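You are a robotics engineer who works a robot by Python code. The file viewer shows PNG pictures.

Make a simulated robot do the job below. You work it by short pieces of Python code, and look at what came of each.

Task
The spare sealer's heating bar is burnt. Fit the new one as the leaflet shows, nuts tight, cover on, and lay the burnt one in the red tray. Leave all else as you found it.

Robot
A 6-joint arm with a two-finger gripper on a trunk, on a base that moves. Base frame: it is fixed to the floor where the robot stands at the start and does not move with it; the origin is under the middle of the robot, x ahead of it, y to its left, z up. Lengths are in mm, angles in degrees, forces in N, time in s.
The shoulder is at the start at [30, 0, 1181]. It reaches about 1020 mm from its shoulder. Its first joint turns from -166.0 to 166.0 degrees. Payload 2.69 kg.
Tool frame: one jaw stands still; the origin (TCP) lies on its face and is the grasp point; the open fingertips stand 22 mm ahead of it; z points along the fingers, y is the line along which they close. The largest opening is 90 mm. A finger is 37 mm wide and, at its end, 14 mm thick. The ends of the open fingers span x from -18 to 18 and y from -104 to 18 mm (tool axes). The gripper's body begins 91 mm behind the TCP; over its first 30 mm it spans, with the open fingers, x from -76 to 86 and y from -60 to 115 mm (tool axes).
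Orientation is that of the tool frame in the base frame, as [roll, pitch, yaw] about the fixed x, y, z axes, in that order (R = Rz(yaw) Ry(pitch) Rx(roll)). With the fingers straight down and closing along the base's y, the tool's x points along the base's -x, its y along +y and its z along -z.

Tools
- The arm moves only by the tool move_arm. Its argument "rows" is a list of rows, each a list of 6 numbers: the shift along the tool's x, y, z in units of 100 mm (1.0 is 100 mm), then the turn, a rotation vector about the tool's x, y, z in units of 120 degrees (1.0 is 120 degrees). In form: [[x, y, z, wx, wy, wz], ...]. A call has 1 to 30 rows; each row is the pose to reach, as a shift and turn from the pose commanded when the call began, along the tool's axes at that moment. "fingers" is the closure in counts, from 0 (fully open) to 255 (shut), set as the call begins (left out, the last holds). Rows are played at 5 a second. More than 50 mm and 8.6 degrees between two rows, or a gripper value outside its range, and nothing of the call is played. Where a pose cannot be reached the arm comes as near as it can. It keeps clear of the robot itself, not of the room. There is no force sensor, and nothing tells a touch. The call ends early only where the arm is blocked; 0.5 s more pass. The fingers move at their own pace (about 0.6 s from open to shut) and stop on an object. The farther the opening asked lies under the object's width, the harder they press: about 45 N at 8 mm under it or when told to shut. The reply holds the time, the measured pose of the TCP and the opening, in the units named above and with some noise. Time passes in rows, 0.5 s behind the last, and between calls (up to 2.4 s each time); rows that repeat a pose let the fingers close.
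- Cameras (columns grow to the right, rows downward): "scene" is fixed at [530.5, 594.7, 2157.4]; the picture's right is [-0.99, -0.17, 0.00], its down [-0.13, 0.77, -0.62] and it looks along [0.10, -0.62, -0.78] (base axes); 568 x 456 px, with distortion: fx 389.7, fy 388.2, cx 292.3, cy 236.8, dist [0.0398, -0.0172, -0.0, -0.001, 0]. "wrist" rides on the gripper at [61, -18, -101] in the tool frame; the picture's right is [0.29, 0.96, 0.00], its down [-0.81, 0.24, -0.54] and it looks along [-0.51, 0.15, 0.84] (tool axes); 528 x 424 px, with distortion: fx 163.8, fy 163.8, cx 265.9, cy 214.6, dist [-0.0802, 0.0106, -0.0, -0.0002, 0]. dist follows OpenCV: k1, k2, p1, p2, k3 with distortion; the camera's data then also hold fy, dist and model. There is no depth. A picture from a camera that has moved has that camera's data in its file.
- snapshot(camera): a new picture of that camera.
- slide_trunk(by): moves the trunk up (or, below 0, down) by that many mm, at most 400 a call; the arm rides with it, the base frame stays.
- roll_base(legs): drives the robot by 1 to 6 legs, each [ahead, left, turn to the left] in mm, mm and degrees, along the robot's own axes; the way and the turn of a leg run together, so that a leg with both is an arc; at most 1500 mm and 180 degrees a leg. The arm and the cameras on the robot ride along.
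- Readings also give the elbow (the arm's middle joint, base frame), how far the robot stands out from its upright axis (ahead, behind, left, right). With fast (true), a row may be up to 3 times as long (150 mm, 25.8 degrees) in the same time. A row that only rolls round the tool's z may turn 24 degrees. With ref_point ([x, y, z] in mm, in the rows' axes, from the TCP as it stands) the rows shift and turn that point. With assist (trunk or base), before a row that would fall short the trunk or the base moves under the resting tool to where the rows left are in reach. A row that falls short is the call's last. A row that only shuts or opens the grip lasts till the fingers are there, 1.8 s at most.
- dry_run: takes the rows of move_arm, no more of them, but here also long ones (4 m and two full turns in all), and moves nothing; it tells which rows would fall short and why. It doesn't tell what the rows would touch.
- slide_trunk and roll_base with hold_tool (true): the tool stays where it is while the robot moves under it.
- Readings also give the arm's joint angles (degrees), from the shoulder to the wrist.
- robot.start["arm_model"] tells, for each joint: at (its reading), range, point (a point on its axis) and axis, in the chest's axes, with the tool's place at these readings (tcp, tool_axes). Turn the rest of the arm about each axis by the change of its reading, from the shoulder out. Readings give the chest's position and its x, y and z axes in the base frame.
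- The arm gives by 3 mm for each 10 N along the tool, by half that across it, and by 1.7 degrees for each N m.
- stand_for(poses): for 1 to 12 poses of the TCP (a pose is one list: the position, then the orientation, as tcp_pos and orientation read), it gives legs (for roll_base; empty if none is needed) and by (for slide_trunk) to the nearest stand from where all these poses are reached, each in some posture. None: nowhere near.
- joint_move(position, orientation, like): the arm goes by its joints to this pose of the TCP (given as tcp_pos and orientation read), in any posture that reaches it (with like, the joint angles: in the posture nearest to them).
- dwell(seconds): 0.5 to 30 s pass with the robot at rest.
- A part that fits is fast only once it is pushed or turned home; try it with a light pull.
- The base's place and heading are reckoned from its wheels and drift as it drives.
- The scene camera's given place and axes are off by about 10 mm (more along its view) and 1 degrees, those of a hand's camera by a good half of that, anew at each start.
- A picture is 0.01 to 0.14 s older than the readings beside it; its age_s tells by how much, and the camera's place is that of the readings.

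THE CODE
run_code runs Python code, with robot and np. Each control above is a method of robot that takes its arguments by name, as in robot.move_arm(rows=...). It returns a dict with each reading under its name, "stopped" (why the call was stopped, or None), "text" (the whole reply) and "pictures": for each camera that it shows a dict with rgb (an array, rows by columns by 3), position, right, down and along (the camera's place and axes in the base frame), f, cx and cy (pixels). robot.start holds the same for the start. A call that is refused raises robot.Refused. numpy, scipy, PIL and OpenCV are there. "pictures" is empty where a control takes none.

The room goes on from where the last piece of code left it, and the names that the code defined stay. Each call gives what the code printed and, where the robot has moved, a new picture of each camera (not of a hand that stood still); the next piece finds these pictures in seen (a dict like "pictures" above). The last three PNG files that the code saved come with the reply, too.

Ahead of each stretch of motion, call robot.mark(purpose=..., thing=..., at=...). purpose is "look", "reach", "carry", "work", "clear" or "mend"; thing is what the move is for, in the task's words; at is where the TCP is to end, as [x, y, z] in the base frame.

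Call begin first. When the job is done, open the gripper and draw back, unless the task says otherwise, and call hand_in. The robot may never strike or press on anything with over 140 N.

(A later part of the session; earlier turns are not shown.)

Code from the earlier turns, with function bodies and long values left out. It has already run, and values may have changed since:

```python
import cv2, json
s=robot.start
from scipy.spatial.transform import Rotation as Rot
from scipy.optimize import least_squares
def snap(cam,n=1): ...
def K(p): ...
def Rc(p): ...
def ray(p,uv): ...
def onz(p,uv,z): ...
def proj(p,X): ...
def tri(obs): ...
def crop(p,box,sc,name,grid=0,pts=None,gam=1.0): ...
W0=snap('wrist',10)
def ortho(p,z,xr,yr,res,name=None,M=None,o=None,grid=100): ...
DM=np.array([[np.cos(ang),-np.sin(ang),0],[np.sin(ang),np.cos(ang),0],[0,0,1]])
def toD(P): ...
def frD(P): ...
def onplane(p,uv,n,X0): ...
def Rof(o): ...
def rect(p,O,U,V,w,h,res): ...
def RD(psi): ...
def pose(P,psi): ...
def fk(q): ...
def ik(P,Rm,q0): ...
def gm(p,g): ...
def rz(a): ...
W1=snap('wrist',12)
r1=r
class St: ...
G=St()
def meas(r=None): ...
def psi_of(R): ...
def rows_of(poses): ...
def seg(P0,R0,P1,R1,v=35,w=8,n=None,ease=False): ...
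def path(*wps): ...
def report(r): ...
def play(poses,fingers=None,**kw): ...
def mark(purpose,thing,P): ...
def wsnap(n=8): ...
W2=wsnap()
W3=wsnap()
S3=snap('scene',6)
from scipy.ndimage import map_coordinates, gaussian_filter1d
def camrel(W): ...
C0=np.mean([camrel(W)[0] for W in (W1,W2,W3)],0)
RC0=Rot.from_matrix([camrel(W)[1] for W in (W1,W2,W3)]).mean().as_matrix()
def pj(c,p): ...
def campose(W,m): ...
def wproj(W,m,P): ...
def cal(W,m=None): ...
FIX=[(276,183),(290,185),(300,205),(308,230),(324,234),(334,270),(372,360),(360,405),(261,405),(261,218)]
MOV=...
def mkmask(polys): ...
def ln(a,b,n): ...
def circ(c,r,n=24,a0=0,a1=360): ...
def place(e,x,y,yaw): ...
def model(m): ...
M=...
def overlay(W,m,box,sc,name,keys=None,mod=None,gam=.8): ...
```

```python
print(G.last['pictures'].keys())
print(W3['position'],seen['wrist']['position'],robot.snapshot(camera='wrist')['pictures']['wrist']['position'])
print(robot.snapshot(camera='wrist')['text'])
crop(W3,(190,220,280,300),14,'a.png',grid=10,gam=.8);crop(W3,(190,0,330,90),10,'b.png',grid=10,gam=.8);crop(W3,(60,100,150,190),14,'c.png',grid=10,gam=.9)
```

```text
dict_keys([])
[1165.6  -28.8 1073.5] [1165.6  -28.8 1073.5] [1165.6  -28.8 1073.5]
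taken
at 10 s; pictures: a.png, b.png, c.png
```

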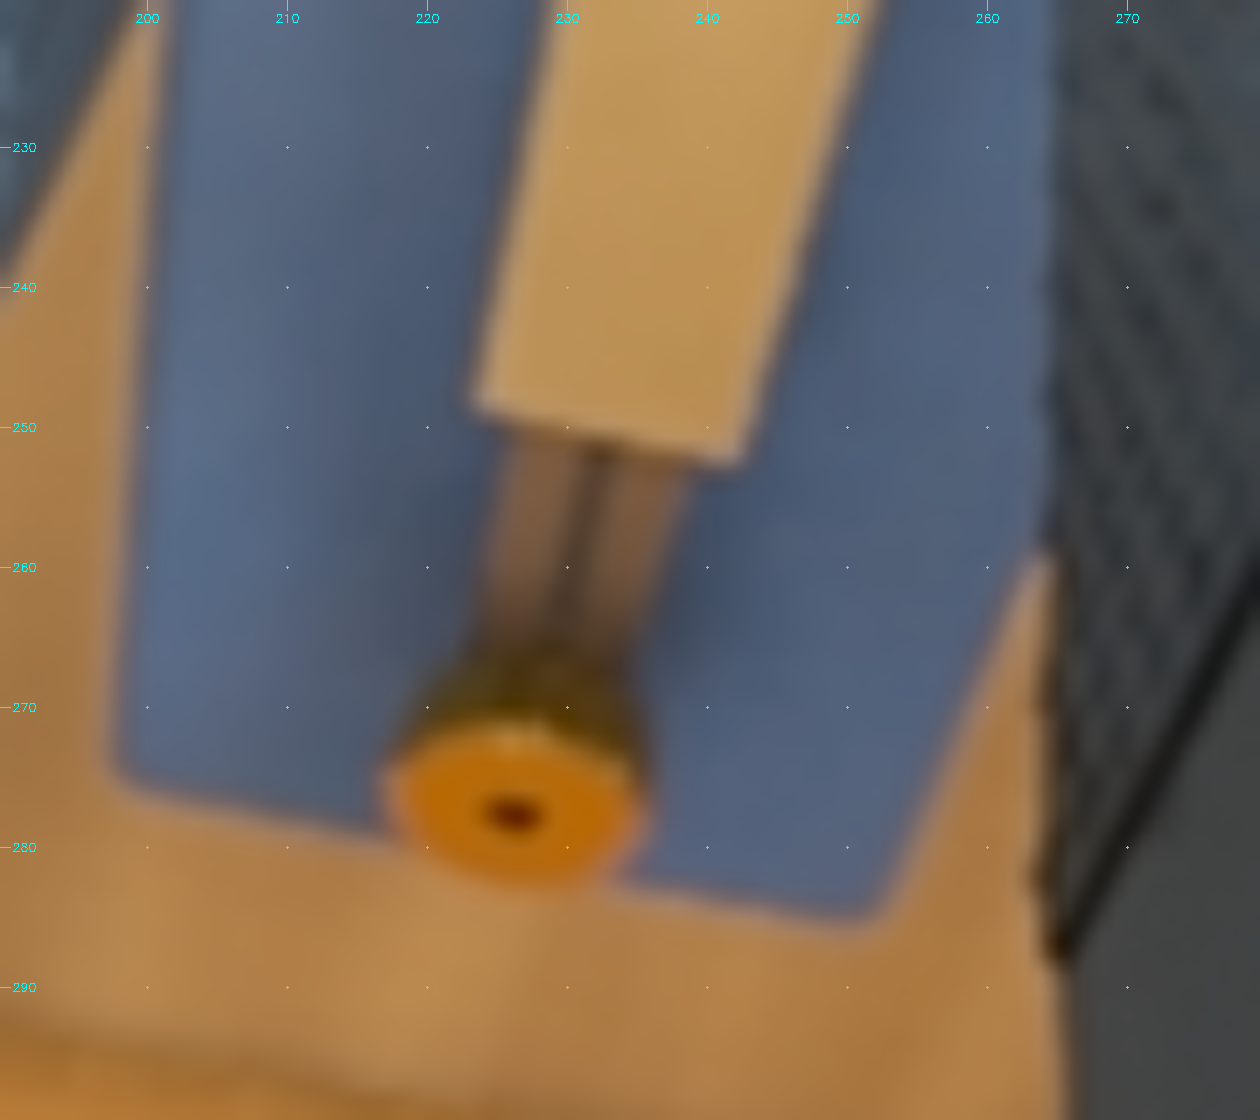

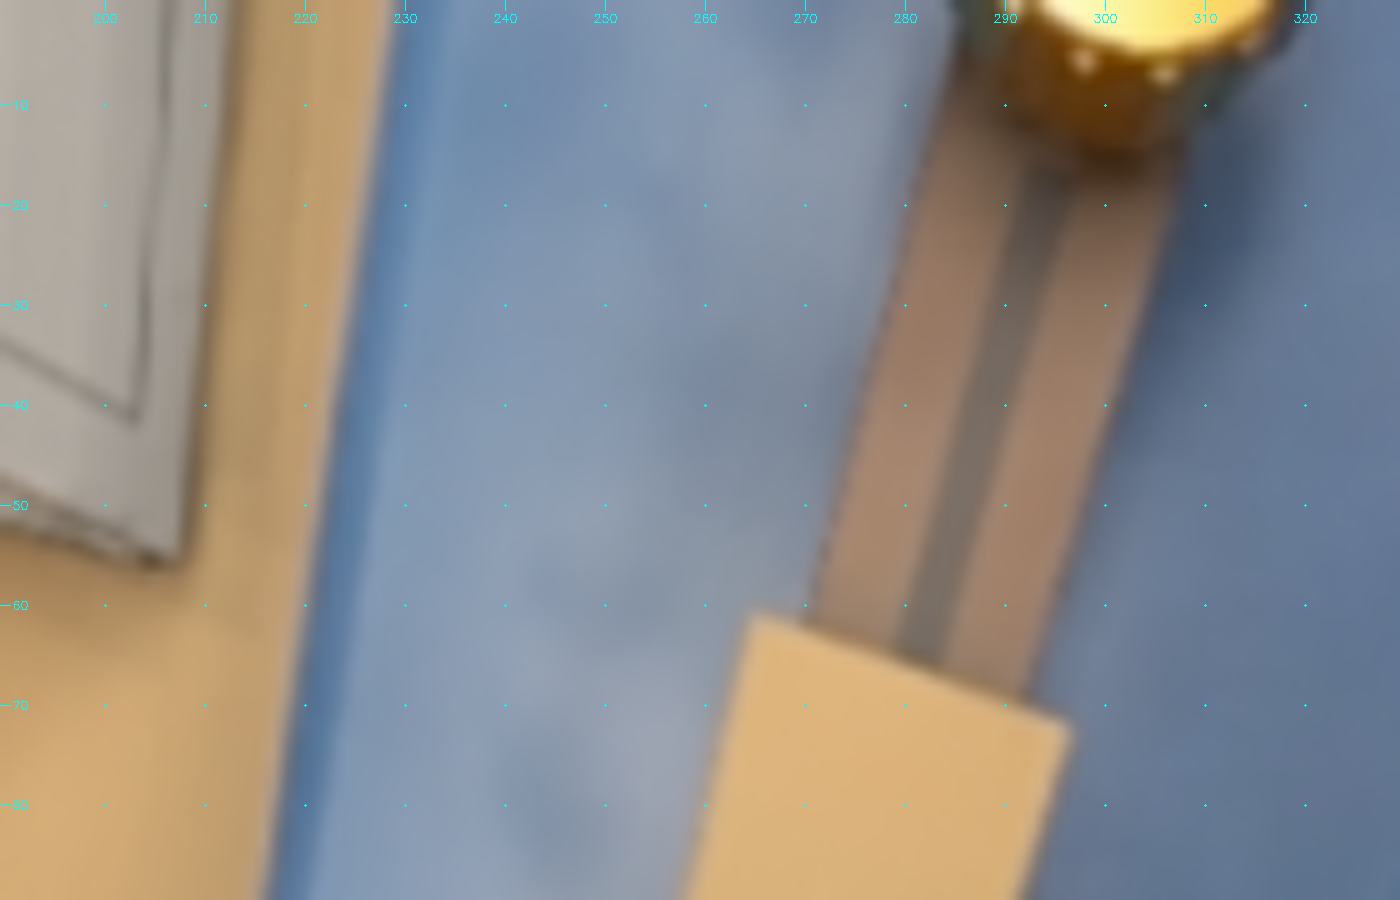

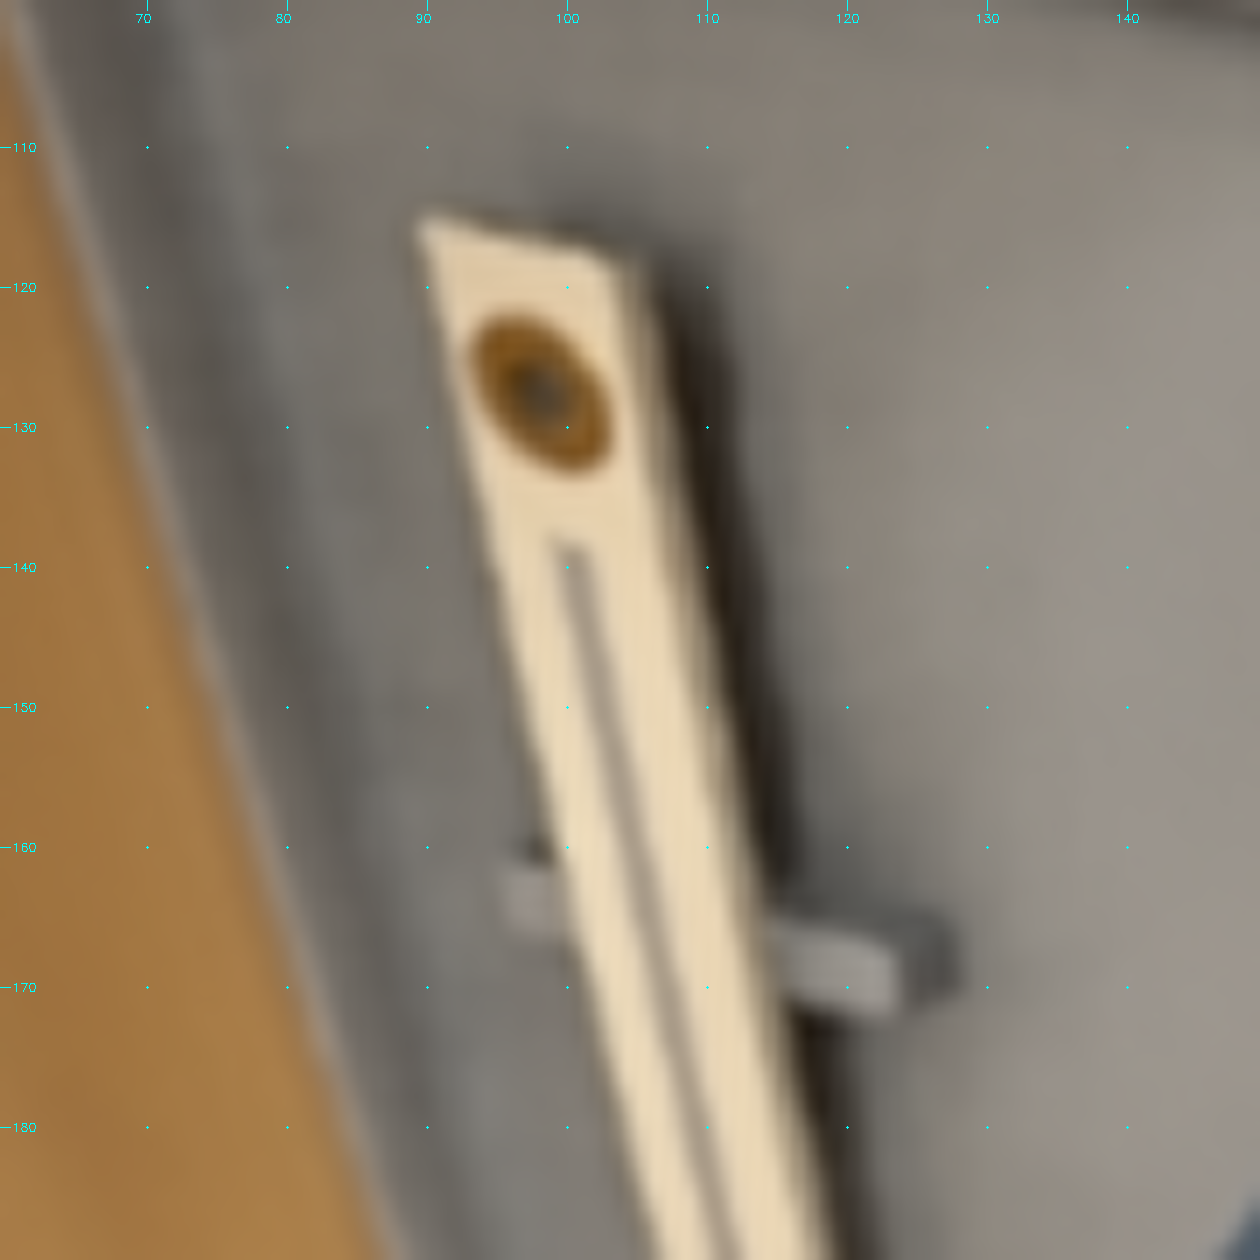

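```python
W0['T'],W0['TR']=meas(s)
REL=[camrel(W) for W in (W0,W1,W2,W3)]
C0=np.mean([c for c,R in REL],0);RC0=Rot.from_matrix([R for c,R in REL]).mean().as_matrix()
def fromcam(W):
    W['Tr'],W['TRr']=W['T'],W['TR']
    W['TR']=DM.T@Rc(W)@RC0.T;W['T']=toD(W['position'])-W['TR']@C0
for W in (W1,W2,W3): fromcam(W);print(W['T'],W['Tr'],np.round(np.degrees(Rot.from_matrix(W['TR']@RD(psi_of(W['TR'])).T).as_rotvec()),2).tolist(),psi_of(W['TR']))
def mpts(m):
    S=lambda p:np.r_[rz(m['syaw'])@p[:2]+[m['sx'],m['sy']],p[2]];N=lambda p:np.r_[rz(m['nyaw'])@p[:2]+[m['nx'],m['ny']],p[2]]
    cw,cl,zc=m['cw'],m['cl'],m['zc']
    return dict(nutR=S([0,-m['L'],m['zn']]),nutL=S([0,m['L'],m['zn']]),Rn=S([-cw,-cl,zc]),Rf=S([cw,-cl,zc]),Ln=S([-cw,cl,zc]),Lf=S([cw,cl,zc]),eyeR=N([0,-m['L'],m['nz']]),eyeL=N([0,m['L'],m['nz']]),leaf=np.array([m['lx'],m['ly'],m['lz']]))
PO=[(W1,'nutR',(130.3,149.4)),(W1,'Rn',(157.6,147.3)),(W1,'Rf',(157.8,161)),(W1,'Ln',(261.5,176)),(W1,'Lf',(258.5,188)),(W1,'eyeR',(209.5,230.2)),(W1,'leaf',(177.5,239)),
(W2,'nutR',(156,39.3)),(W2,'Rn',(197,77.3)),(W2,'Rf',(180.4,90.7)),(W2,'Lf',(262.7,214.5)),(W2,'eyeL',(237.5,277.3)),(W2,'leaf',(106,179)),
(W3,'Rn',(297,71.8)),(W3,'Rf',(264.7,60.5)),(W3,'Ln',(242.4,253)),(W3,'Lf',(223.1,249)),(W3,'nutL',(226.2,277.5)),(W3,'eyeR',(98.1,127.6))]
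PRI=dict(cx_=4,cy_=4,cz_=4,crx=.6,cry=.6,crz=.6)
def solve(m,free,resf,pri=None,loss='soft_l1',verbose=True):
    pr=dict(PRI);pr.update(pri or {})
    x0=np.array([m.get(k,0.) for k in free],float)
    def sig(k):
        if k in pr: return pr[k] if isinstance(pr[k],tuple) else (0,pr[k])
        if k[-2:] in('tx','ty','tz') and k[0]=='w': return (0,.3)
        if k[-2:] in('rx','ry','rz') and k[0]=='w': return (0,.07)
        return (m.get(k,0),50)
    mu,sg=np.array([sig(k) for k in free]).T
    def f(x):
        mm=dict(m);mm.update(zip(free,x));r=resf(mm)
        r=np.sign(r)*np.sqrt(2*(np.sqrt(1+r*r)-1))
        return np.r_[r,(x-mu)/sg]
    o=least_squares(f,x0,x_scale='jac');mm=dict(m);mm.update(zip(free,o.x))
    sd=np.sqrt(np.diag(np.linalg.inv(o.jac.T@o.jac)))
    if verbose: print(' '.join('%s=%.2f(%.2f)'%(k,v,e) for k,v,e in zip(free,o.x,sd) if k[0]!='w'),'| rms',np.sqrt(np.mean(resf(mm)**2)).round(2))
    return mm
def pres(m):
    Q=mpts(m);return np.concatenate([(wproj(W,m,Q[k])[0]-uv)/.3 for W,k,uv in PO])
CAM=['cx_','cy_','cz_','crx','cry','crz']
def vk(Ws): return [W['key']+a for W in Ws for a in ('tx','ty','tz','rx','ry','rz')]
M=solve(M,CAM+'sx sy syaw cw cl zc L zn nx ny nz nyaw lx ly lz'.split()+vk([W1,W2,W3]),pres)
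print(np.round(pres(M)*.3,1).reshape(-1,2).tolist())
```

```text
[ 144.6  637.2 1107.4] [ 145.6  637.1 1107.5] [-0.06, 0.13, -0.0] 90.82195336789749
[ 165.   579.5 1040.9] [ 165.   579.2 1041. ] [-0.2, -0.11, -0.0] 134.9611537449864
[177.4 548.7 973. ] [176.8 547.5 972.7] [0.03, 0.08, -0.0] -179.8018179983567
cx_=-0.99(1.42) cy_=-1.92(1.26) cz_=0.25(3.95) crx=-0.04(0.23) cry=-0.58(0.21) crz=-0.06(0.53) sx=194.78(0.67) sy=549.67(0.72) syaw=0.69(0.53) cw=11.59(0.13) cl=89.73(0.60) zc=932.13(4.11) L=130.11(0.82) zn=942.24(4.11) nx=382.17(1.70) ny=685.40(1.85) nz=872.34(4.48) nyaw=0.90(0.61) lx=463.47(5.53) ly=464.32(2.83) lz=855.06(6.62) | rms 0.54
[[-0.2, -0.0], [-0.1, 0.1], [0.1, -0.1], [0.3, 0.3], [-0.2, 0.0], [0.1, -0.1], [-0.0, 0.1], [0.2, 0.0], [-0.1, -0.1], [-0.1, 0.0], [0.0, -0.3], [0.0, 0.1], [0.1, -0.0], [0.1, 0.4], [-0.2, -0.3], [-0.3, -0.1], [0.2, -0.0], [0.2, 0.1], [-0.0, -0.0]]
at 10 s; pictures: none, as the robot has not moved
```

```python
def find_edges(W,m,keys,rng=2.5,mod=None):
    E=(mod or model)(m);out=[]
    im=W['rgb']
    for k in E:
        if not any(k.startswith(a) for a in keys): continue
        P,Tn=E[k];uv=wproj(W,m,P);t=wproj(W,m,P+.2*Tn)-uv;t/=np.linalg.norm(t,axis=1)[:,None]+1e-9;n=np.stack([-t[:,1],t[:,0]],1)
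        for i in range(len(P)):
            ss=np.arange(-rng-1.5,rng+1.51,.1);Q=uv[i]+ss[:,None]*n[i]
            if Q[:,0].min()<1 or Q[:,0].max()>526 or Q[:,1].min()<1 or Q[:,1].max()>422: continue
            if not W['mask'][Q[:,1].round().astype(int),Q[:,0].round().astype(int)].all(): continue
            if 'spl' not in W:
                from scipy.ndimage import spline_filter
                W['spl']=[spline_filter(im[...,c],3) for c in range(3)]
            pr=np.mean([np.stack([map_coordinates(W['spl'][c],[(Q+d*t[i])[:,1],(Q+d*t[i])[:,0]],order=3,prefilter=False,mode='nearest') for c in range(3)],1) for d in (-.5,0,.5)],0)
            g=np.linalg.norm(gaussian_filter1d(pr,3,axis=0,order=1,mode='nearest'),axis=1)*10
            j=15+np.argmax(g[15:-15])
            if j in(15,len(g)-16) or g[j]<8: continue
            d=.5*(g[j-1]-g[j+1])/(g[j-1]-2*g[j]+g[j+1])
            out.append((k,i,uv[i]+(ss[j]+.1*d)*n[i],n[i]))
    return out
def mkres(obs,mod=None,sig=.4):
    pk=[(W,[(k,i) for k,i,_,_ in o],np.array([a[2] for a in o]),np.array([a[3] for a in o])) for W,o in obs if o]
    def f(m):
        E=(mod or model)(m)
        return np.concatenate([((wproj(W,m,np.array([E[k][0][i] for k,i in ki]))-uv)*n).sum(1)/sig for W,ki,uv,n in pk])
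    return f
M.update(zb=926,zt=910,tw=47,tl=185,nbw=8.5,bl=141,re=6.5,qz=870,qx=46,qw=44,ql=174,qy=567,rn=12.5,bw=8.5)
VIEWS=[(W1,['cov','nutR','bar_f','top_f','top_L','new','red','leaf']),(W2,['cov','nutR','bar_f','top_f','new_f','red','leaf']),(W3,['cov','nutL','bar','top','new_f','new_R','eye','red','leaf'])]
FREE=CAM+'sx sy syaw cw cl zc L zn rn bw zb tw tl zt nx ny nz nyaw nbw bl re qx qy qyaw qw ql qz lx ly lz lyaw'.split()
for rng in (4,2.5,1.5):
    obs=[(W,find_edges(W,M,ks,rng)) for W,ks in VIEWS];er=mkres(obs)
    M=solve(M,FREE+vk([W for W,_ in VIEWS]),lambda m:np.r_[er(m),pres(m)],pri=dict(nbw=(8.5,.5)))
overlay(W2,M,(90,0,400,300),4,'b.png');overlay(W3,M,(20,0,470,300),3.5,'c.png')
crop(W2,(150,145,330,300),8,'a.png',grid=10,gam=.6)
```

```text
cx_=0.56(0.75) cy_=-1.05(1.11) cz_=0.13(3.91) crx=0.19(0.08) cry=-0.78(0.09) crz=-0.22(0.51) sx=194.50(0.62) sy=549.17(0.48) syaw=0.95(0.51) cw=11.57(0.06) cl=90.08(0.38) zc=931.38(3.99) L=130.88(0.56) zn=941.16(3.98) rn=11.80(0.08) bw=7.98(0.11) zb=926.35(4.06) tw=44.84(0.24) tl=179.89(0.75) zt=915.48(4.01) nx=382.16(1.48) ny=686.91(1.69) nz=871.89(4.19) nyaw=1.29(0.53) nbw=8.62(0.21) bl=142.94(0.67) re=6.10(0.16) qx=47.83(0.78) qy=565.74(1.53) qyaw=0.43(0.51) qw=45.36(0.18) ql=175.01(0.66) qz=867.02(4.04) lx=456.65(2.03) ly=465.92(2.31) lz=861.99(4.18) lyaw=2.46(0.52) | rms 1.88
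cx_=-0.63(0.73) cy_=-1.13(1.11) cz_=0.01(3.91) crx=0.01(0.08) cry=-0.54(0.08) crz=0.05(0.51) sx=194.43(0.62) sy=549.42(0.48) syaw=0.63(0.51) cw=11.58(0.06) cl=89.94(0.38) zc=931.03(3.99) L=130.75(0.55) zn=940.93(3.98) rn=11.82(0.08) bw=7.94(0.11) zb=926.84(4.04) tw=45.19(0.23) tl=180.48(0.75) zt=914.11(4.01) nx=381.74(1.41) ny=685.81(1.67) nz=871.58(4.16) nyaw=1.13(0.53) nbw=8.51(0.20) bl=142.79(0.66) re=6.07(0.16) qx=47.06(0.78) qy=566.47(1.54) qyaw=0.62(0.51) qw=45.73(0.17) ql=176.52(0.65) qz=864.15(4.04) lx=457.61(2.05) ly=464.54(2.33) lz=858.93(4.20) lyaw=2.26(0.52) | rms 1.12
cx_=-0.55(0.72) cy_=-1.00(1.11) cz_=0.01(3.91) crx=0.01(0.08) cry=-0.49(0.08) crz=0.11(0.51) sx=194.34(0.62) sy=549.22(0.47) syaw=0.52(0.51) cw=11.60(0.06) cl=90.07(0.38) zc=930.61(3.98) L=130.77(0.55) zn=940.83(3.98) rn=11.85(0.08) bw=7.83(0.10) zb=928.28(4.02) tw=45.31(0.23) tl=180.90(0.76) zt=913.56(4.01) nx=380.66(1.28) ny=684.87(1.64) nz=872.48(4.10) nyaw=1.16(0.53) nbw=8.45(0.20) bl=142.91(0.65) re=6.03(0.15) qx=46.66(0.77) qy=566.68(1.54) qyaw=0.65(0.51) qw=45.71(0.17) ql=177.06(0.64) qz=863.53(4.03) lx=459.03(2.05) ly=463.65(2.34) lz=857.27(4.18) lyaw=2.19(0.52) | rms 0.76
at 10 s; pictures: b.png, c.png, a.png
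```

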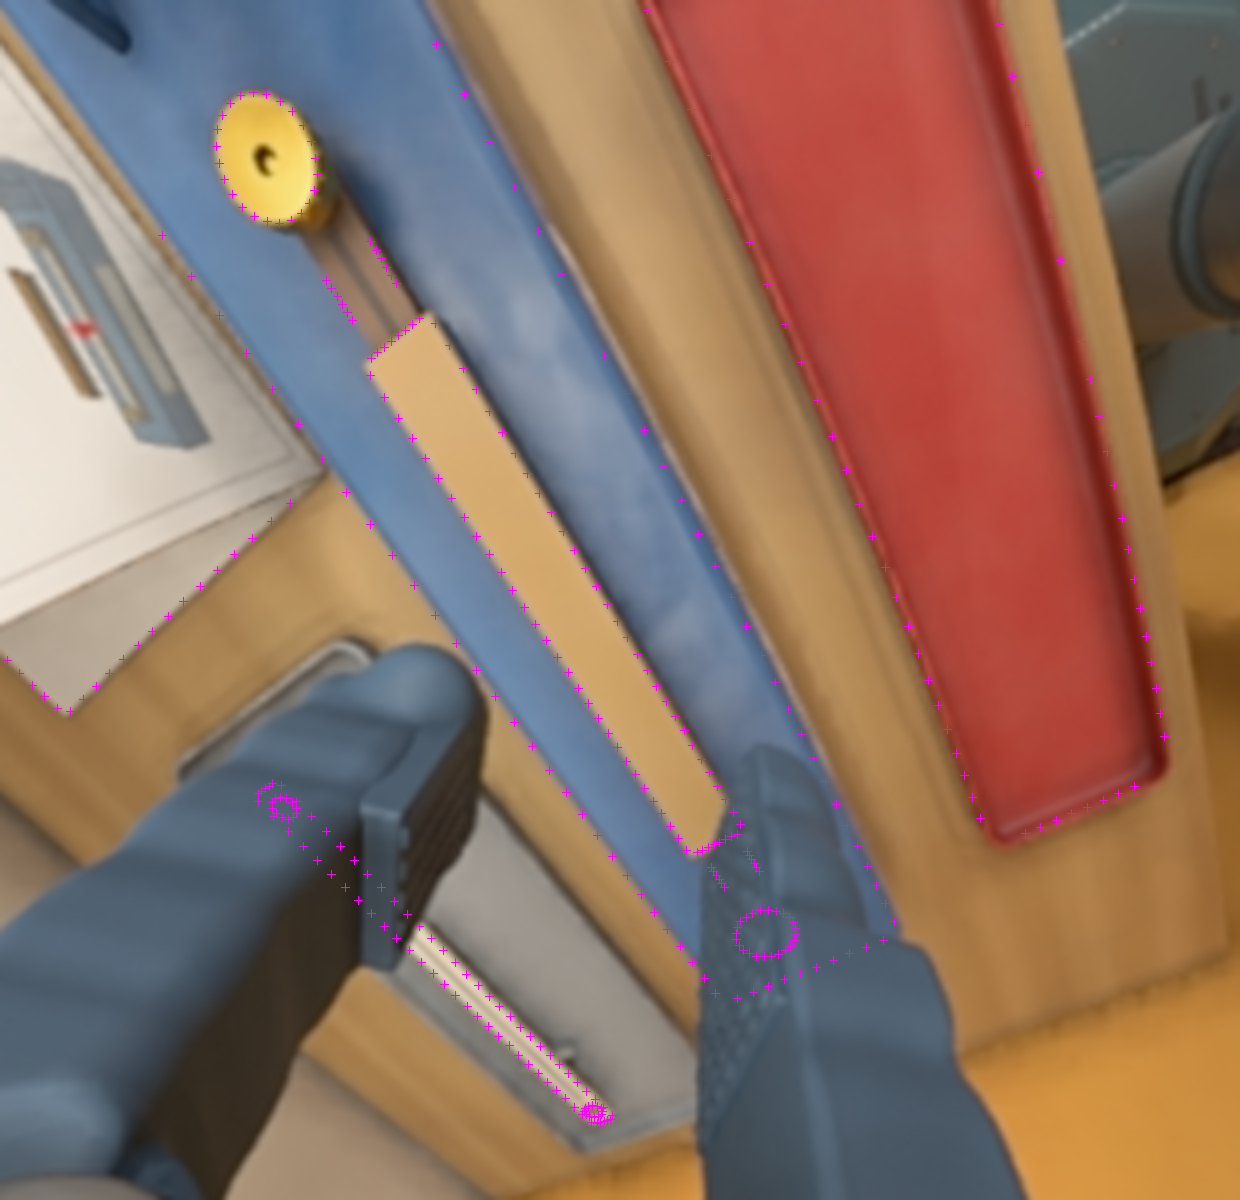

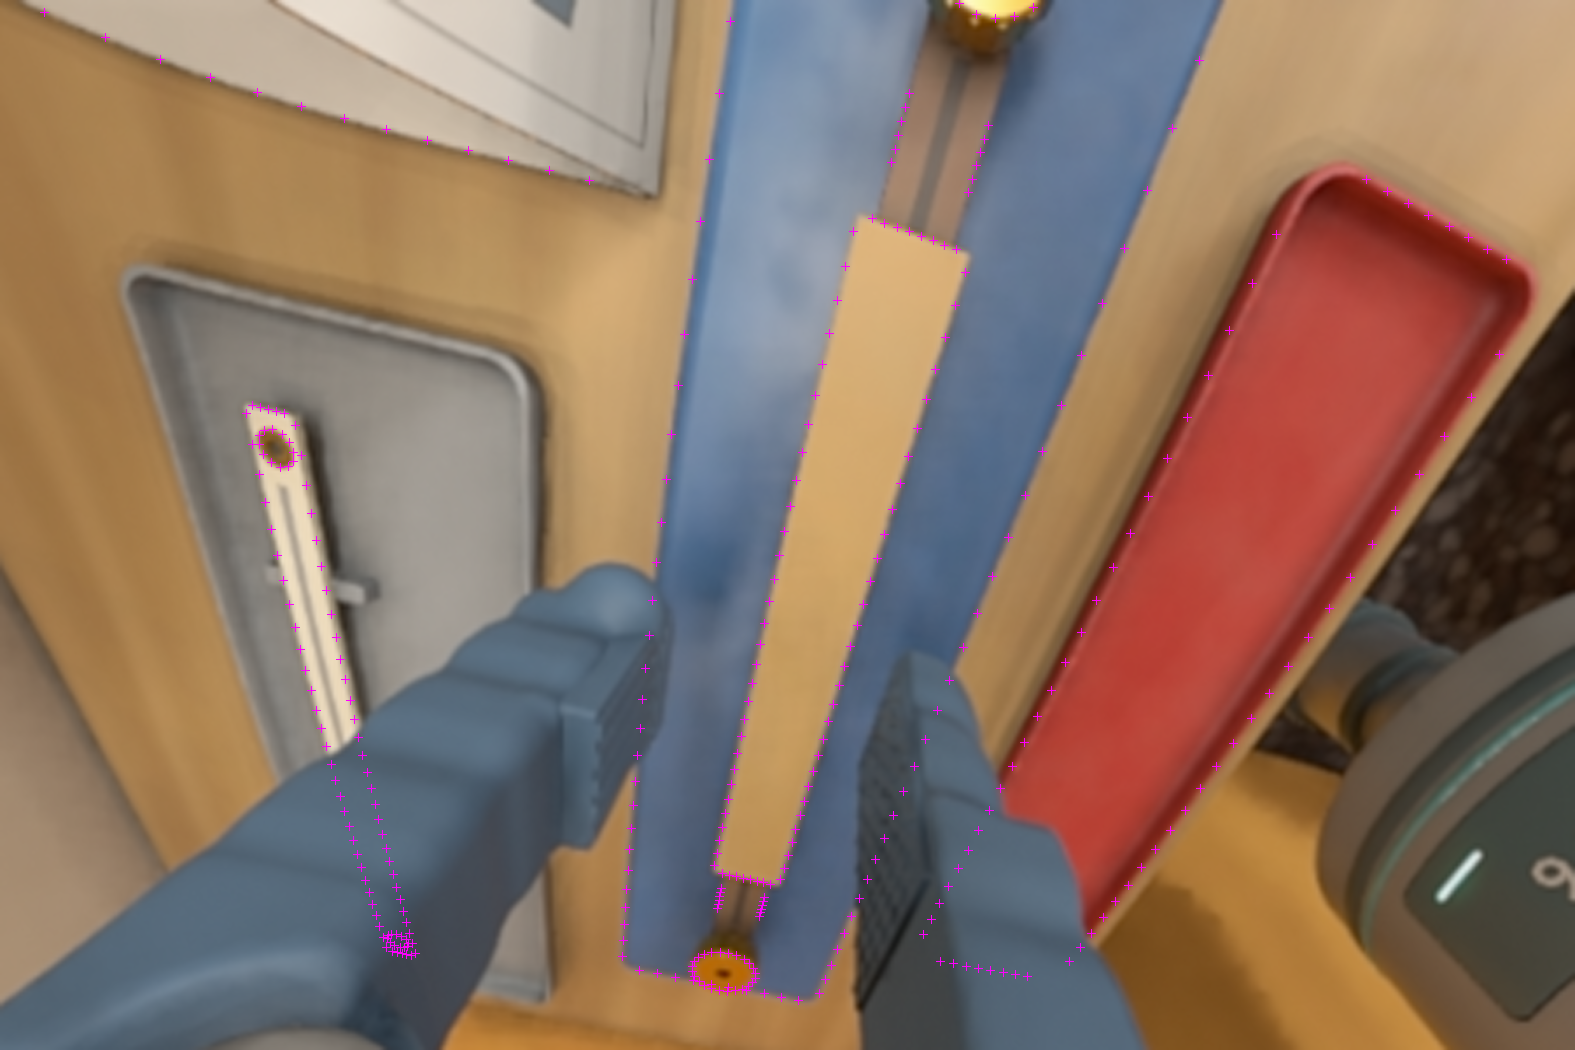

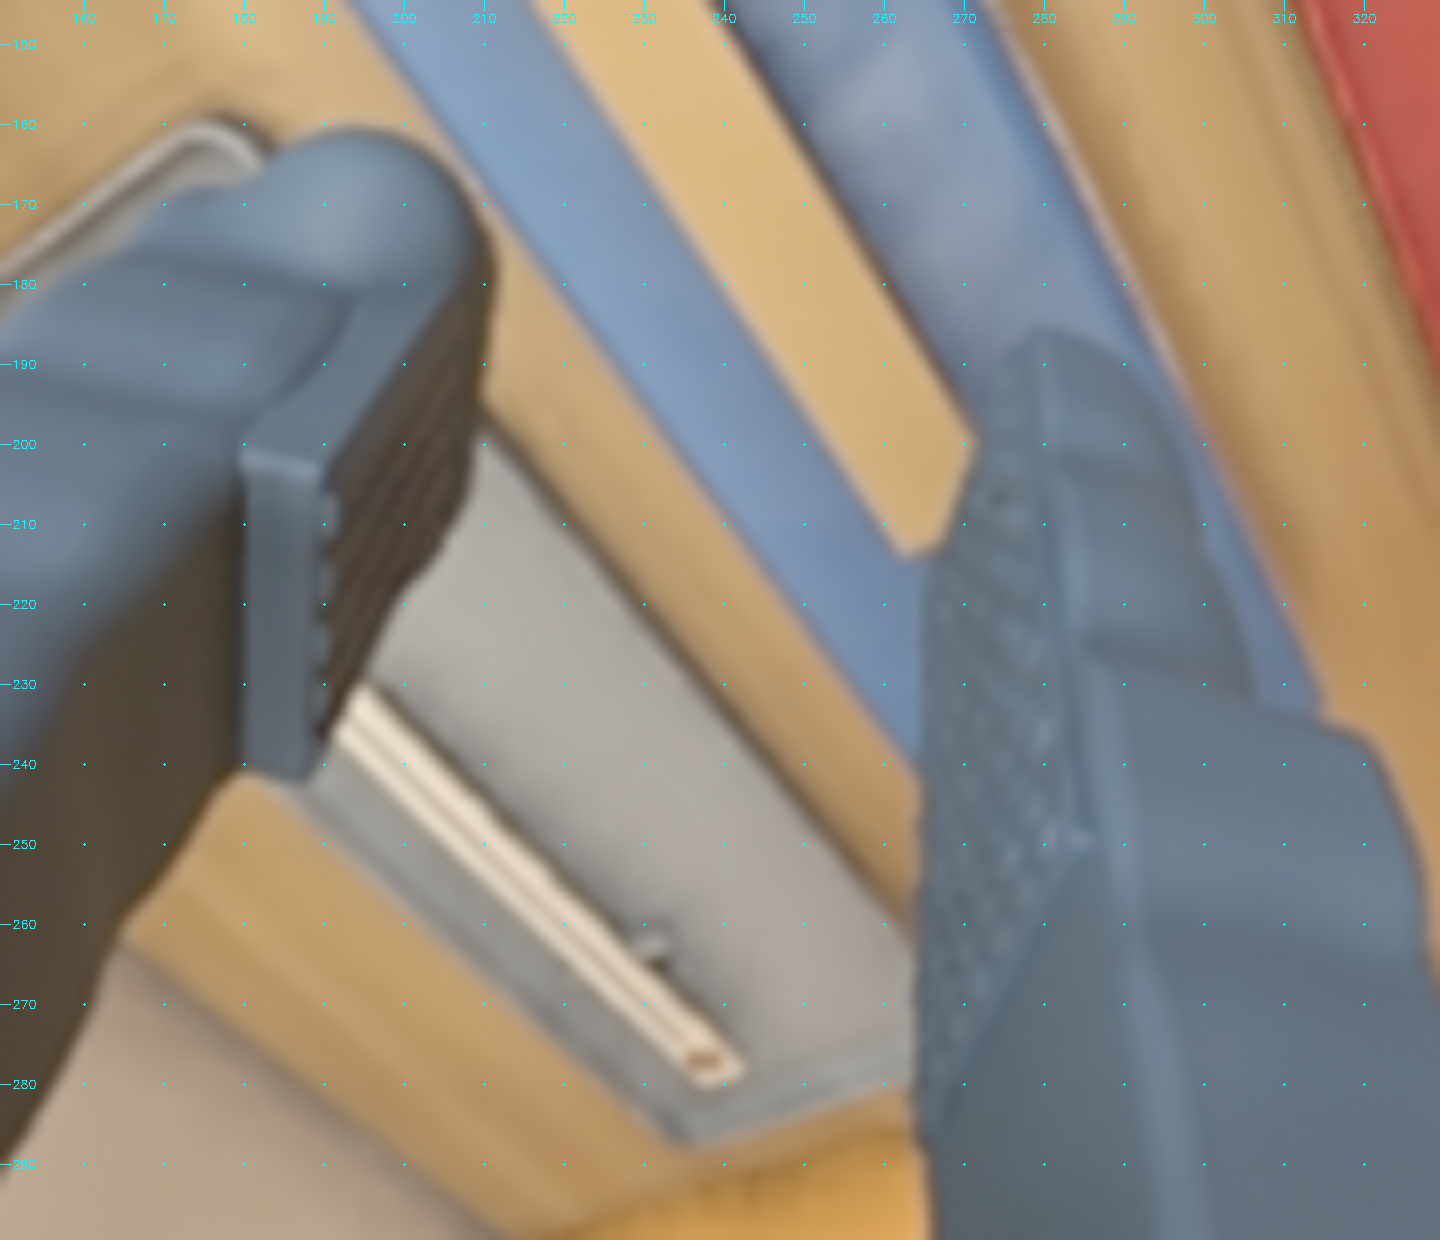

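```python
def tray(uv,m=None,W=None):
    m=m or M;W=W or W3
    n=cv2.undistortPointsIter(np.array(uv,float).reshape(1,1,2),K(W),np.array(W['dist'],float),None,None,(3,100,1e-9)).ravel()
    R=Rot.from_rotvec(np.radians([m['crx'],m['cry'],m['crz']])).as_matrix()@RC0
    return C0+[m['cx_'],m['cy_'],m['cz_']],R@np.array([n[0],n[1],1])
def tat(uv,ax,val):
    o,d=tray(uv);return o+d*(val-o[ax])/d[ax]
def sym(a,b):
    def f(x): return np.r_[tat(a,0,x[0])[1:]-tat(b,0,-x[0])[1:]]
    o=least_squares(f,[15.]);return o.x[0].round(1),tat(a,0,o.x[0]),tat(b,0,-o.x[0])
print('mov base face 45',sym((189.5,203),(187.5,242.5)));print('mov base in 45',sym((179.5,201.5),(179.5,240.5)))
print('mov base face 90',sym((124,197),(133,238)));print('mov base in 90',sym((110.5,196),(121,240)))
print('fix pad base',sym((284,250),(264,288)))
for uv in [(279,185.5),(275,189),(271,201),(267.5,213),(265,222),(264.5,240),(264,270),(279,200),(281,220),(283,240),(290,190),(296,199)]:
    print(uv,[tat(uv,1,y) for y in (0,2,4,6,8)])
print('hinge',[tat((85,331),0,x) for x in (18,22,26,30)])
print('mov tip',[[tat(uv,0,x) for x in (16,8,0)] for uv in [(195,160.5),(207,166),(211.5,178),(205,181)]])
print('far',[[tat(uv,0,x) for x in (-16,-12,-8)] for uv in [(207,209),(200,218),(210,195)]])
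crop(W1,(90,135,170,260),10,'a.png',grid=10,gam=.55)
crop(W3,(250,175,330,300),10,'b.png',grid=10,gam=.55)
```

```text
mov base face 45 (np.float64(13.4), array([ 13.4, -43.4, -32.5]), array([-13.4, -43.6, -32.6]))
mov base in 45 (np.float64(13.0), array([ 13. , -48.2, -32.8]), array([-13. , -48.1, -32.8]))
mov base face 90 (np.float64(12.5), array([ 12.5, -70.4, -39.2]), array([-12.5, -70.2, -39. ]))
mov base in 90 (np.float64(13.1), array([ 13.1, -74.7, -41.5]), array([-13.1, -74.9, -41.7]))
fix pad base (np.float64(14.5), array([ 14.5,   2.6, -51.3]), array([-14.5,   2.3, -51.2]))
(279, 185.5) [array([24.4,  0. , -7.1]), array([20.6,  2. ,  2.9]), array([16.8,  4. , 12.9]), array([13. ,  6. , 22.8]), array([ 9.3,  8. , 32.8])]
(275, 189) [array([17.9,  0. ,  1.7]), array([13.4,  2. , 12.6]), array([ 8.9,  4. , 23.6]), array([ 4.4,  6. , 34.5]), array([-0.1,  8. , 45.4])]
(271, 201) [array([8.8, 0. , 0.7]), array([ 3.4,  2. , 11.6]), array([-2.1,  4. , 22.4]), array([-7.5,  6. , 33.2]), array([-13.,   8.,  44.])]
(267.5, 213) [array([ 0.3,  0. , -2.1]), array([-6. ,  2. ,  8.4]), array([-12.4,   4. ,  18.9]), array([-18.7,   6. ,  29.4]), array([-25.1,   8. ,  39.9])]
(265, 222) [array([-5.9,  0. , -4.8]), array([-12.9,   2. ,   5.4]), array([-19.9,   4. ,  15.7]), array([-26.9,   6. ,  25.9]), array([-34. ,   8. ,  36.1])]
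(264.5, 240) [array([ -6.6,   0. , -23.3]), array([-13.7,   2. , -15. ]), array([-20.7,   4. ,  -6.8]), array([-27.8,   6. ,   1.5]), array([-34.9,   8. ,   9.7])]
(264, 270) [array([ -6.7,   0. , -46.1]), array([-13.9,   2. , -40.3]), array([-21. ,   4. , -34.5]), array([-28.1,   6. , -28.6]), array([-35.2,   8. , -22.8])]
(279, 200) [array([ 21.6,   0. , -21. ]), array([ 17.5,   2. , -12.5]), array([13.4,  4. , -4. ]), array([9.3, 6. , 4.5]), array([ 5.3,  8. , 13. ])]
(281, 220) [array([ 20.8,   0. , -39. ]), array([ 16.6,   2. , -32.5]), array([ 12.4,   4. , -25.9]), array([  8.3,   6. , -19.3]), array([  4.1,   8. , -12.7])]
(283, 240) [array([ 20.2,   0. , -52.1]), array([ 16. ,   2. , -46.9]), array([ 11.8,   4. , -41.7]), array([  7.5,   6. , -36.5]), array([  3.3,   8. , -31.3])]
(290, 190) [array([ 33.9,   0. , -33.9]), array([ 31.2,   2. , -26.8]), array([ 28.4,   4. , -19.7]), array([ 25.6,   6. , -12.5]), array([22.9,  8. , -5.4])]
(296, 199) [array([ 36. ,   0. , -46.2]), array([ 33.4,   2. , -40.4]), array([ 30.9,   4. , -34.6]), array([ 28.3,   6. , -28.8]), array([ 25.8,   8. , -23. ])]
hinge [array([ 18. , -42.2, -89.8]), array([ 22. , -39.9, -90.9]), array([ 26. , -37.7, -91.9]), array([ 30. , -35.4, -92.9])]
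mov tip [[array([ 16. , -59.8,  18.6]), array([  8. , -67.4,  40.4]), array([  0. , -74.9,  62.1])], [array([ 16. , -49.6,  14.2]), array([  8. , -55.2,  35.1]), array([  0. , -60.9,  56.1])], [array([ 16. , -41.2,  -3.8]), array([  8. , -45.3,  13.9]), array([  0. , -49.4,  31.6])], [array([ 16. , -43.2, -10.2]), array([  8. , -47.7,   6.3]), array([  0. , -52.1,  22.8])]]
far [[array([-16. , -44.5,   8.3]), array([-12. , -43.1,   2.5]), array([ -8. , -41.8,  -3.2])], [array([-16. , -45.6,  -4.8]), array([-12. , -44.2,  -9.8]), array([ -8. , -42.7, -14.9])], [array([-16. , -48.6,  30.7]), array([-12. , -47. ,  23.7]), array([ -8. , -45.5,  16.8])]]
at 10 s; pictures: a.png, b.png
```

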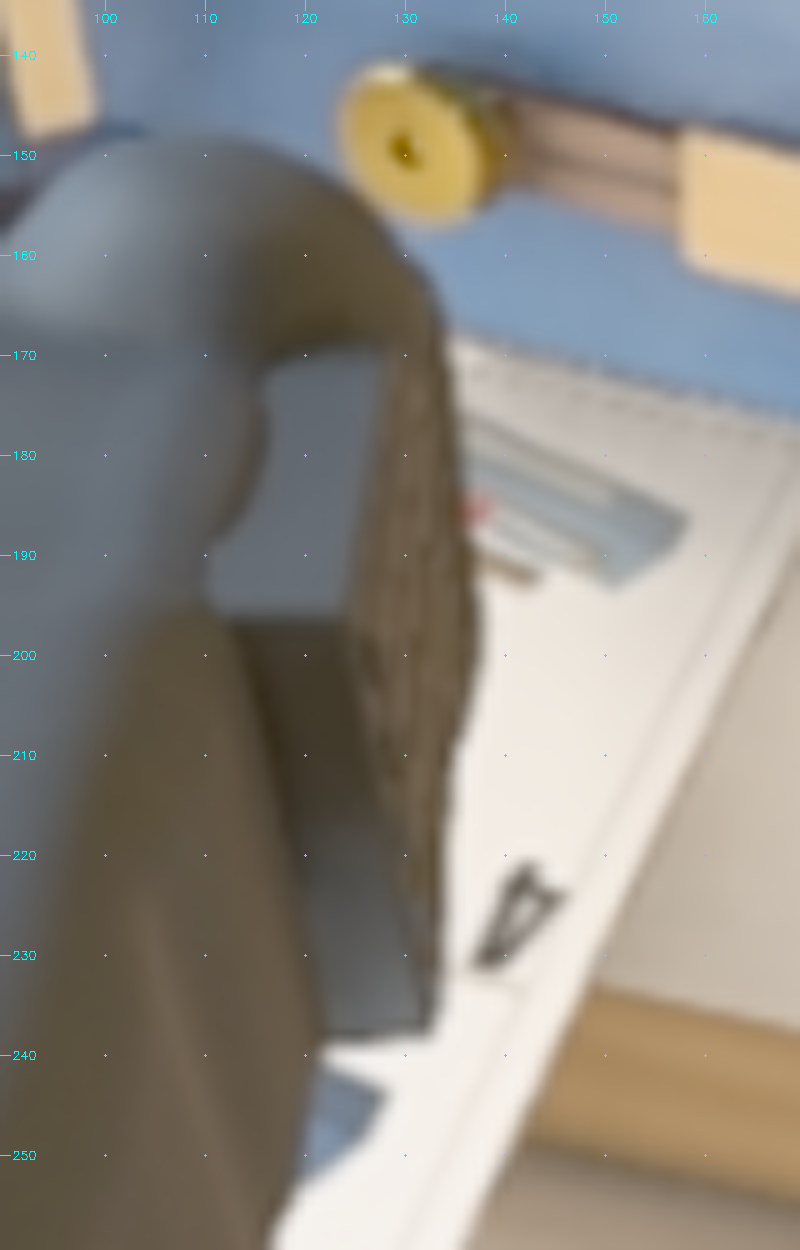

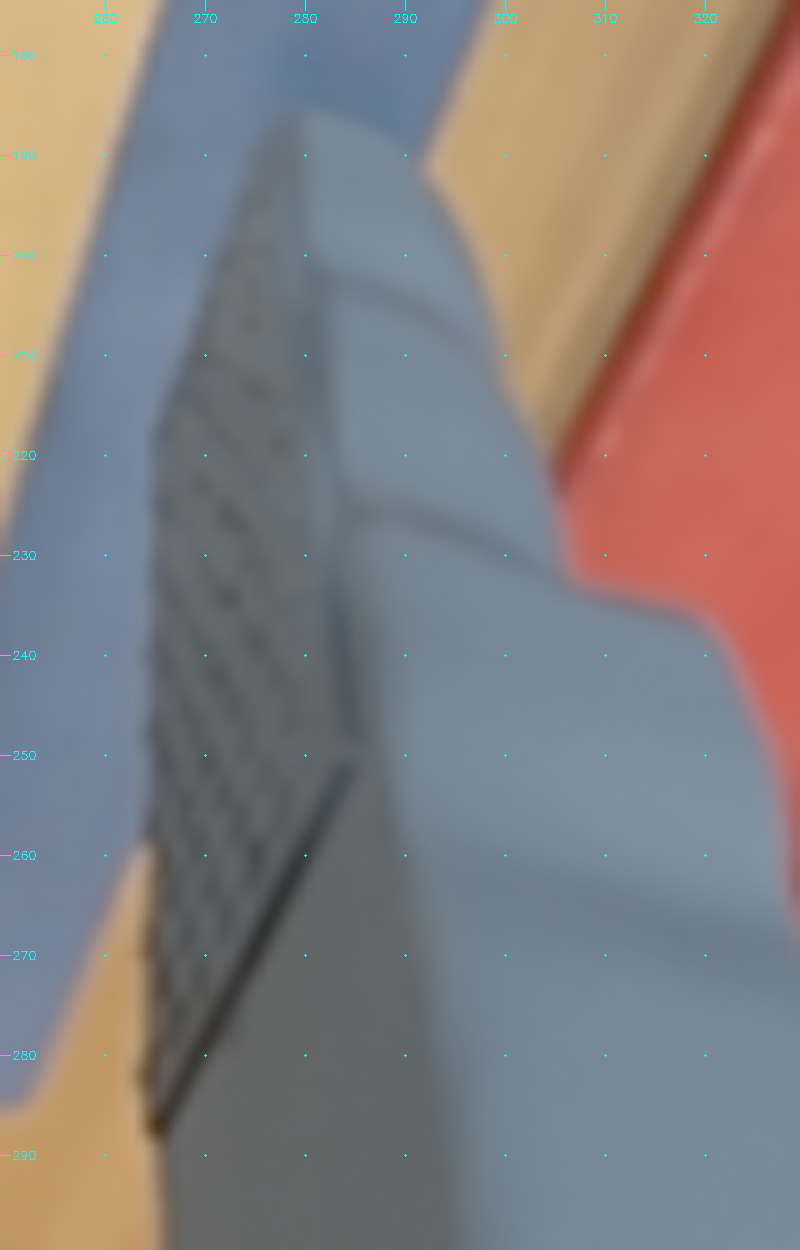

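```python
print('tip',sym((278,186),(265.3,218)))
NW=[3]
def wsnap(n=8,poly=None):
    p=snap('wrist',n); p['T'],p['TR']=meas(); p['open']=G.last['opening']; fromcam(p); NW[0]+=1; p['key']='w%d'%NW[0]
    p['mask']=mkmask([FIX]+([poly] if poly is not None else [MOV[45]]))
    print(p['key'],'camT',np.round(p['T'],2).tolist(),'d',np.round(p['T']-G.P,2).tolist(),'dR',np.round(np.degrees(Rot.from_matrix(p['TR']@G.R.T).as_rotvec()),2).tolist())
    return p
r=play(path(([179.5,548.5,950],180.4,25),([181.5,548.5,937],180.4,8)))
W4=wsnap(); overlay(W4,M,(120,0,400,330),4,'a.png',keys=['cov','nut','top'])
```

```text
tip (np.float64(15.4), array([15.4,  3.8, 14.9]), array([-15.4,   2.9,  15.1]))
t 10.8 P [182.7 548.2 937.6] psi -179.4 dP [ 1.2 -0.3  0.6] dR [0.1, 0.0, 0.2] open 44.8 q [2.9, 38.6, 0.0, 109.0, 0.0, 32.3, -92.6] stop None
w4 camT [183.02, 548.86, 937.94] d [1.52, 0.36, 0.94] dR [0.02, 0.06, 0.17]
at 11 s; pictures: scene, wrist, a.png
```

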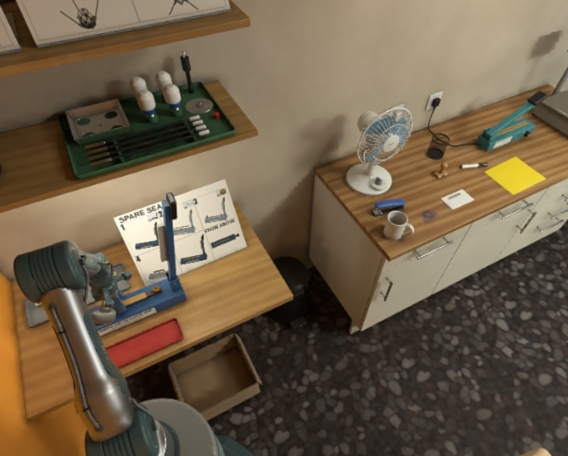

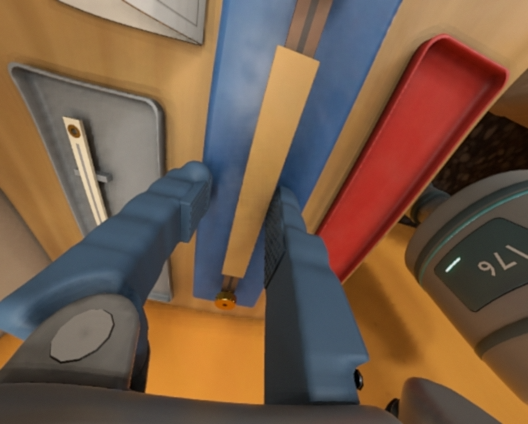

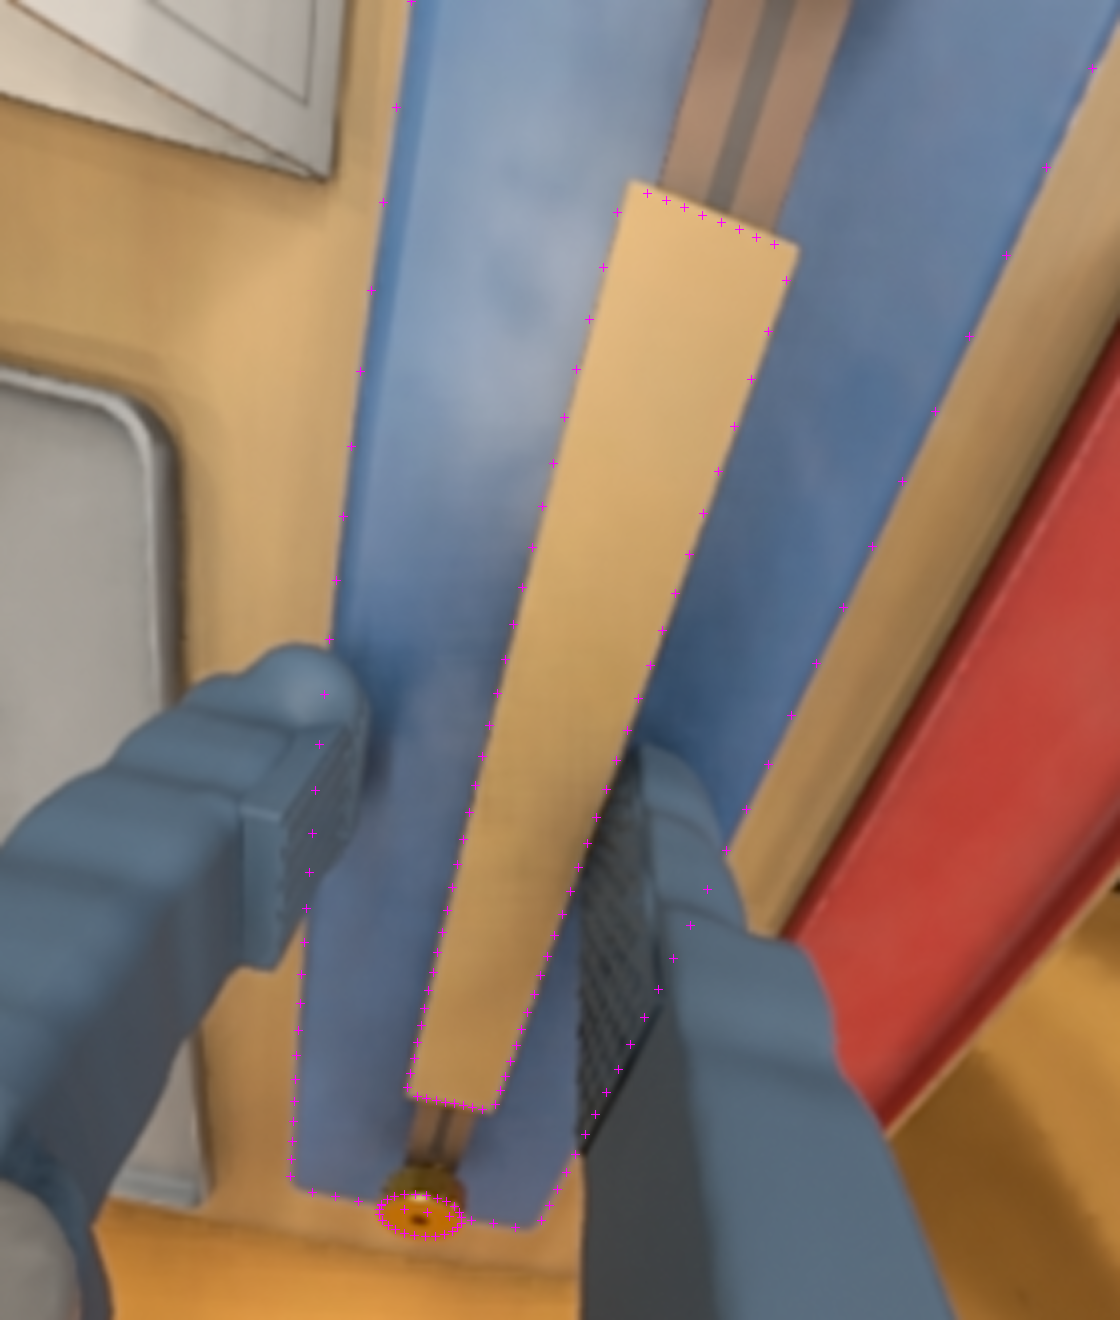

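```python
VIEWS.append((W4,['cov','nutL','bar','top','new_f','new_R','eye','red','leaf']))
def refit(extra=None,free=None,rngs=(2,1.5)):
    global M
    for rng in rngs:
        obs=[(W,find_edges(W,M,ks,rng)) for W,ks in VIEWS];er=mkres(obs)
        M=solve(M,(free or FREE)+vk([W for W,_ in VIEWS]),lambda m:np.r_[er(m),pres(m)],pri=dict(nbw=(8,.3)),verbose=rng==rngs[-1])
refit()
r=play([(G.P,G.R)],fingers=213)
MOV[23]=[(225,160),(248,168),(250,195),(243,215),(218,245),(180,275),(146,305),(153,350),(147,400),(0,400),(0,300),(95,245),(150,205),(200,168)]
W5=wsnap(poly=MOV[23]); overlay(W5,M,(120,0,400,330),4,'a.png',keys=['cov','nut','top']); crop(W5,(180,140,320,290),9,'b.png',grid=10,gam=.6)
```

```text
cx_=-1.54(0.54) cy_=-1.10(1.08) cz_=0.06(3.91) crx=-0.04(0.06) cry=-0.40(0.06) crz=0.22(0.51) sx=194.35(0.59) sy=549.44(0.39) syaw=0.39(0.51) cw=11.49(0.05) cl=89.66(0.29) zc=931.37(3.94) L=130.30(0.42) zn=941.43(3.94) rn=11.84(0.07) bw=7.79(0.07) zb=928.89(3.97) tw=45.30(0.18) tl=180.55(0.63) zt=913.69(3.96) nx=379.34(1.17) ny=684.00(1.60) nz=873.95(4.02) nyaw=1.11(0.52) nbw=8.03(0.16) bl=142.24(0.48) re=6.02(0.10) qx=47.50(0.64) qy=567.07(1.50) qyaw=0.54(0.51) qw=45.20(0.13) ql=175.75(0.48) qz=866.31(3.97) lx=457.42(1.93) ly=463.66(2.29) lz=857.88(4.12) lyaw=2.11(0.52) | rms 0.76
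t 11.5 P [182.8 548.7 940.8] psi -179.3 dP [1.3 0.2 3.8] dR [0.0, -0.2, 0.3] open 15.1 q [2.9, 38.4, 0.0, 109.0, 0.0, 32.2, -92.6] stop None
w5 camT [184.74, 549.02, 939.54] d [3.24, 0.52, 2.54] dR [-0.07, -0.28, 0.15]
at 12 s; pictures: scene, wrist, a.png, b.png
```

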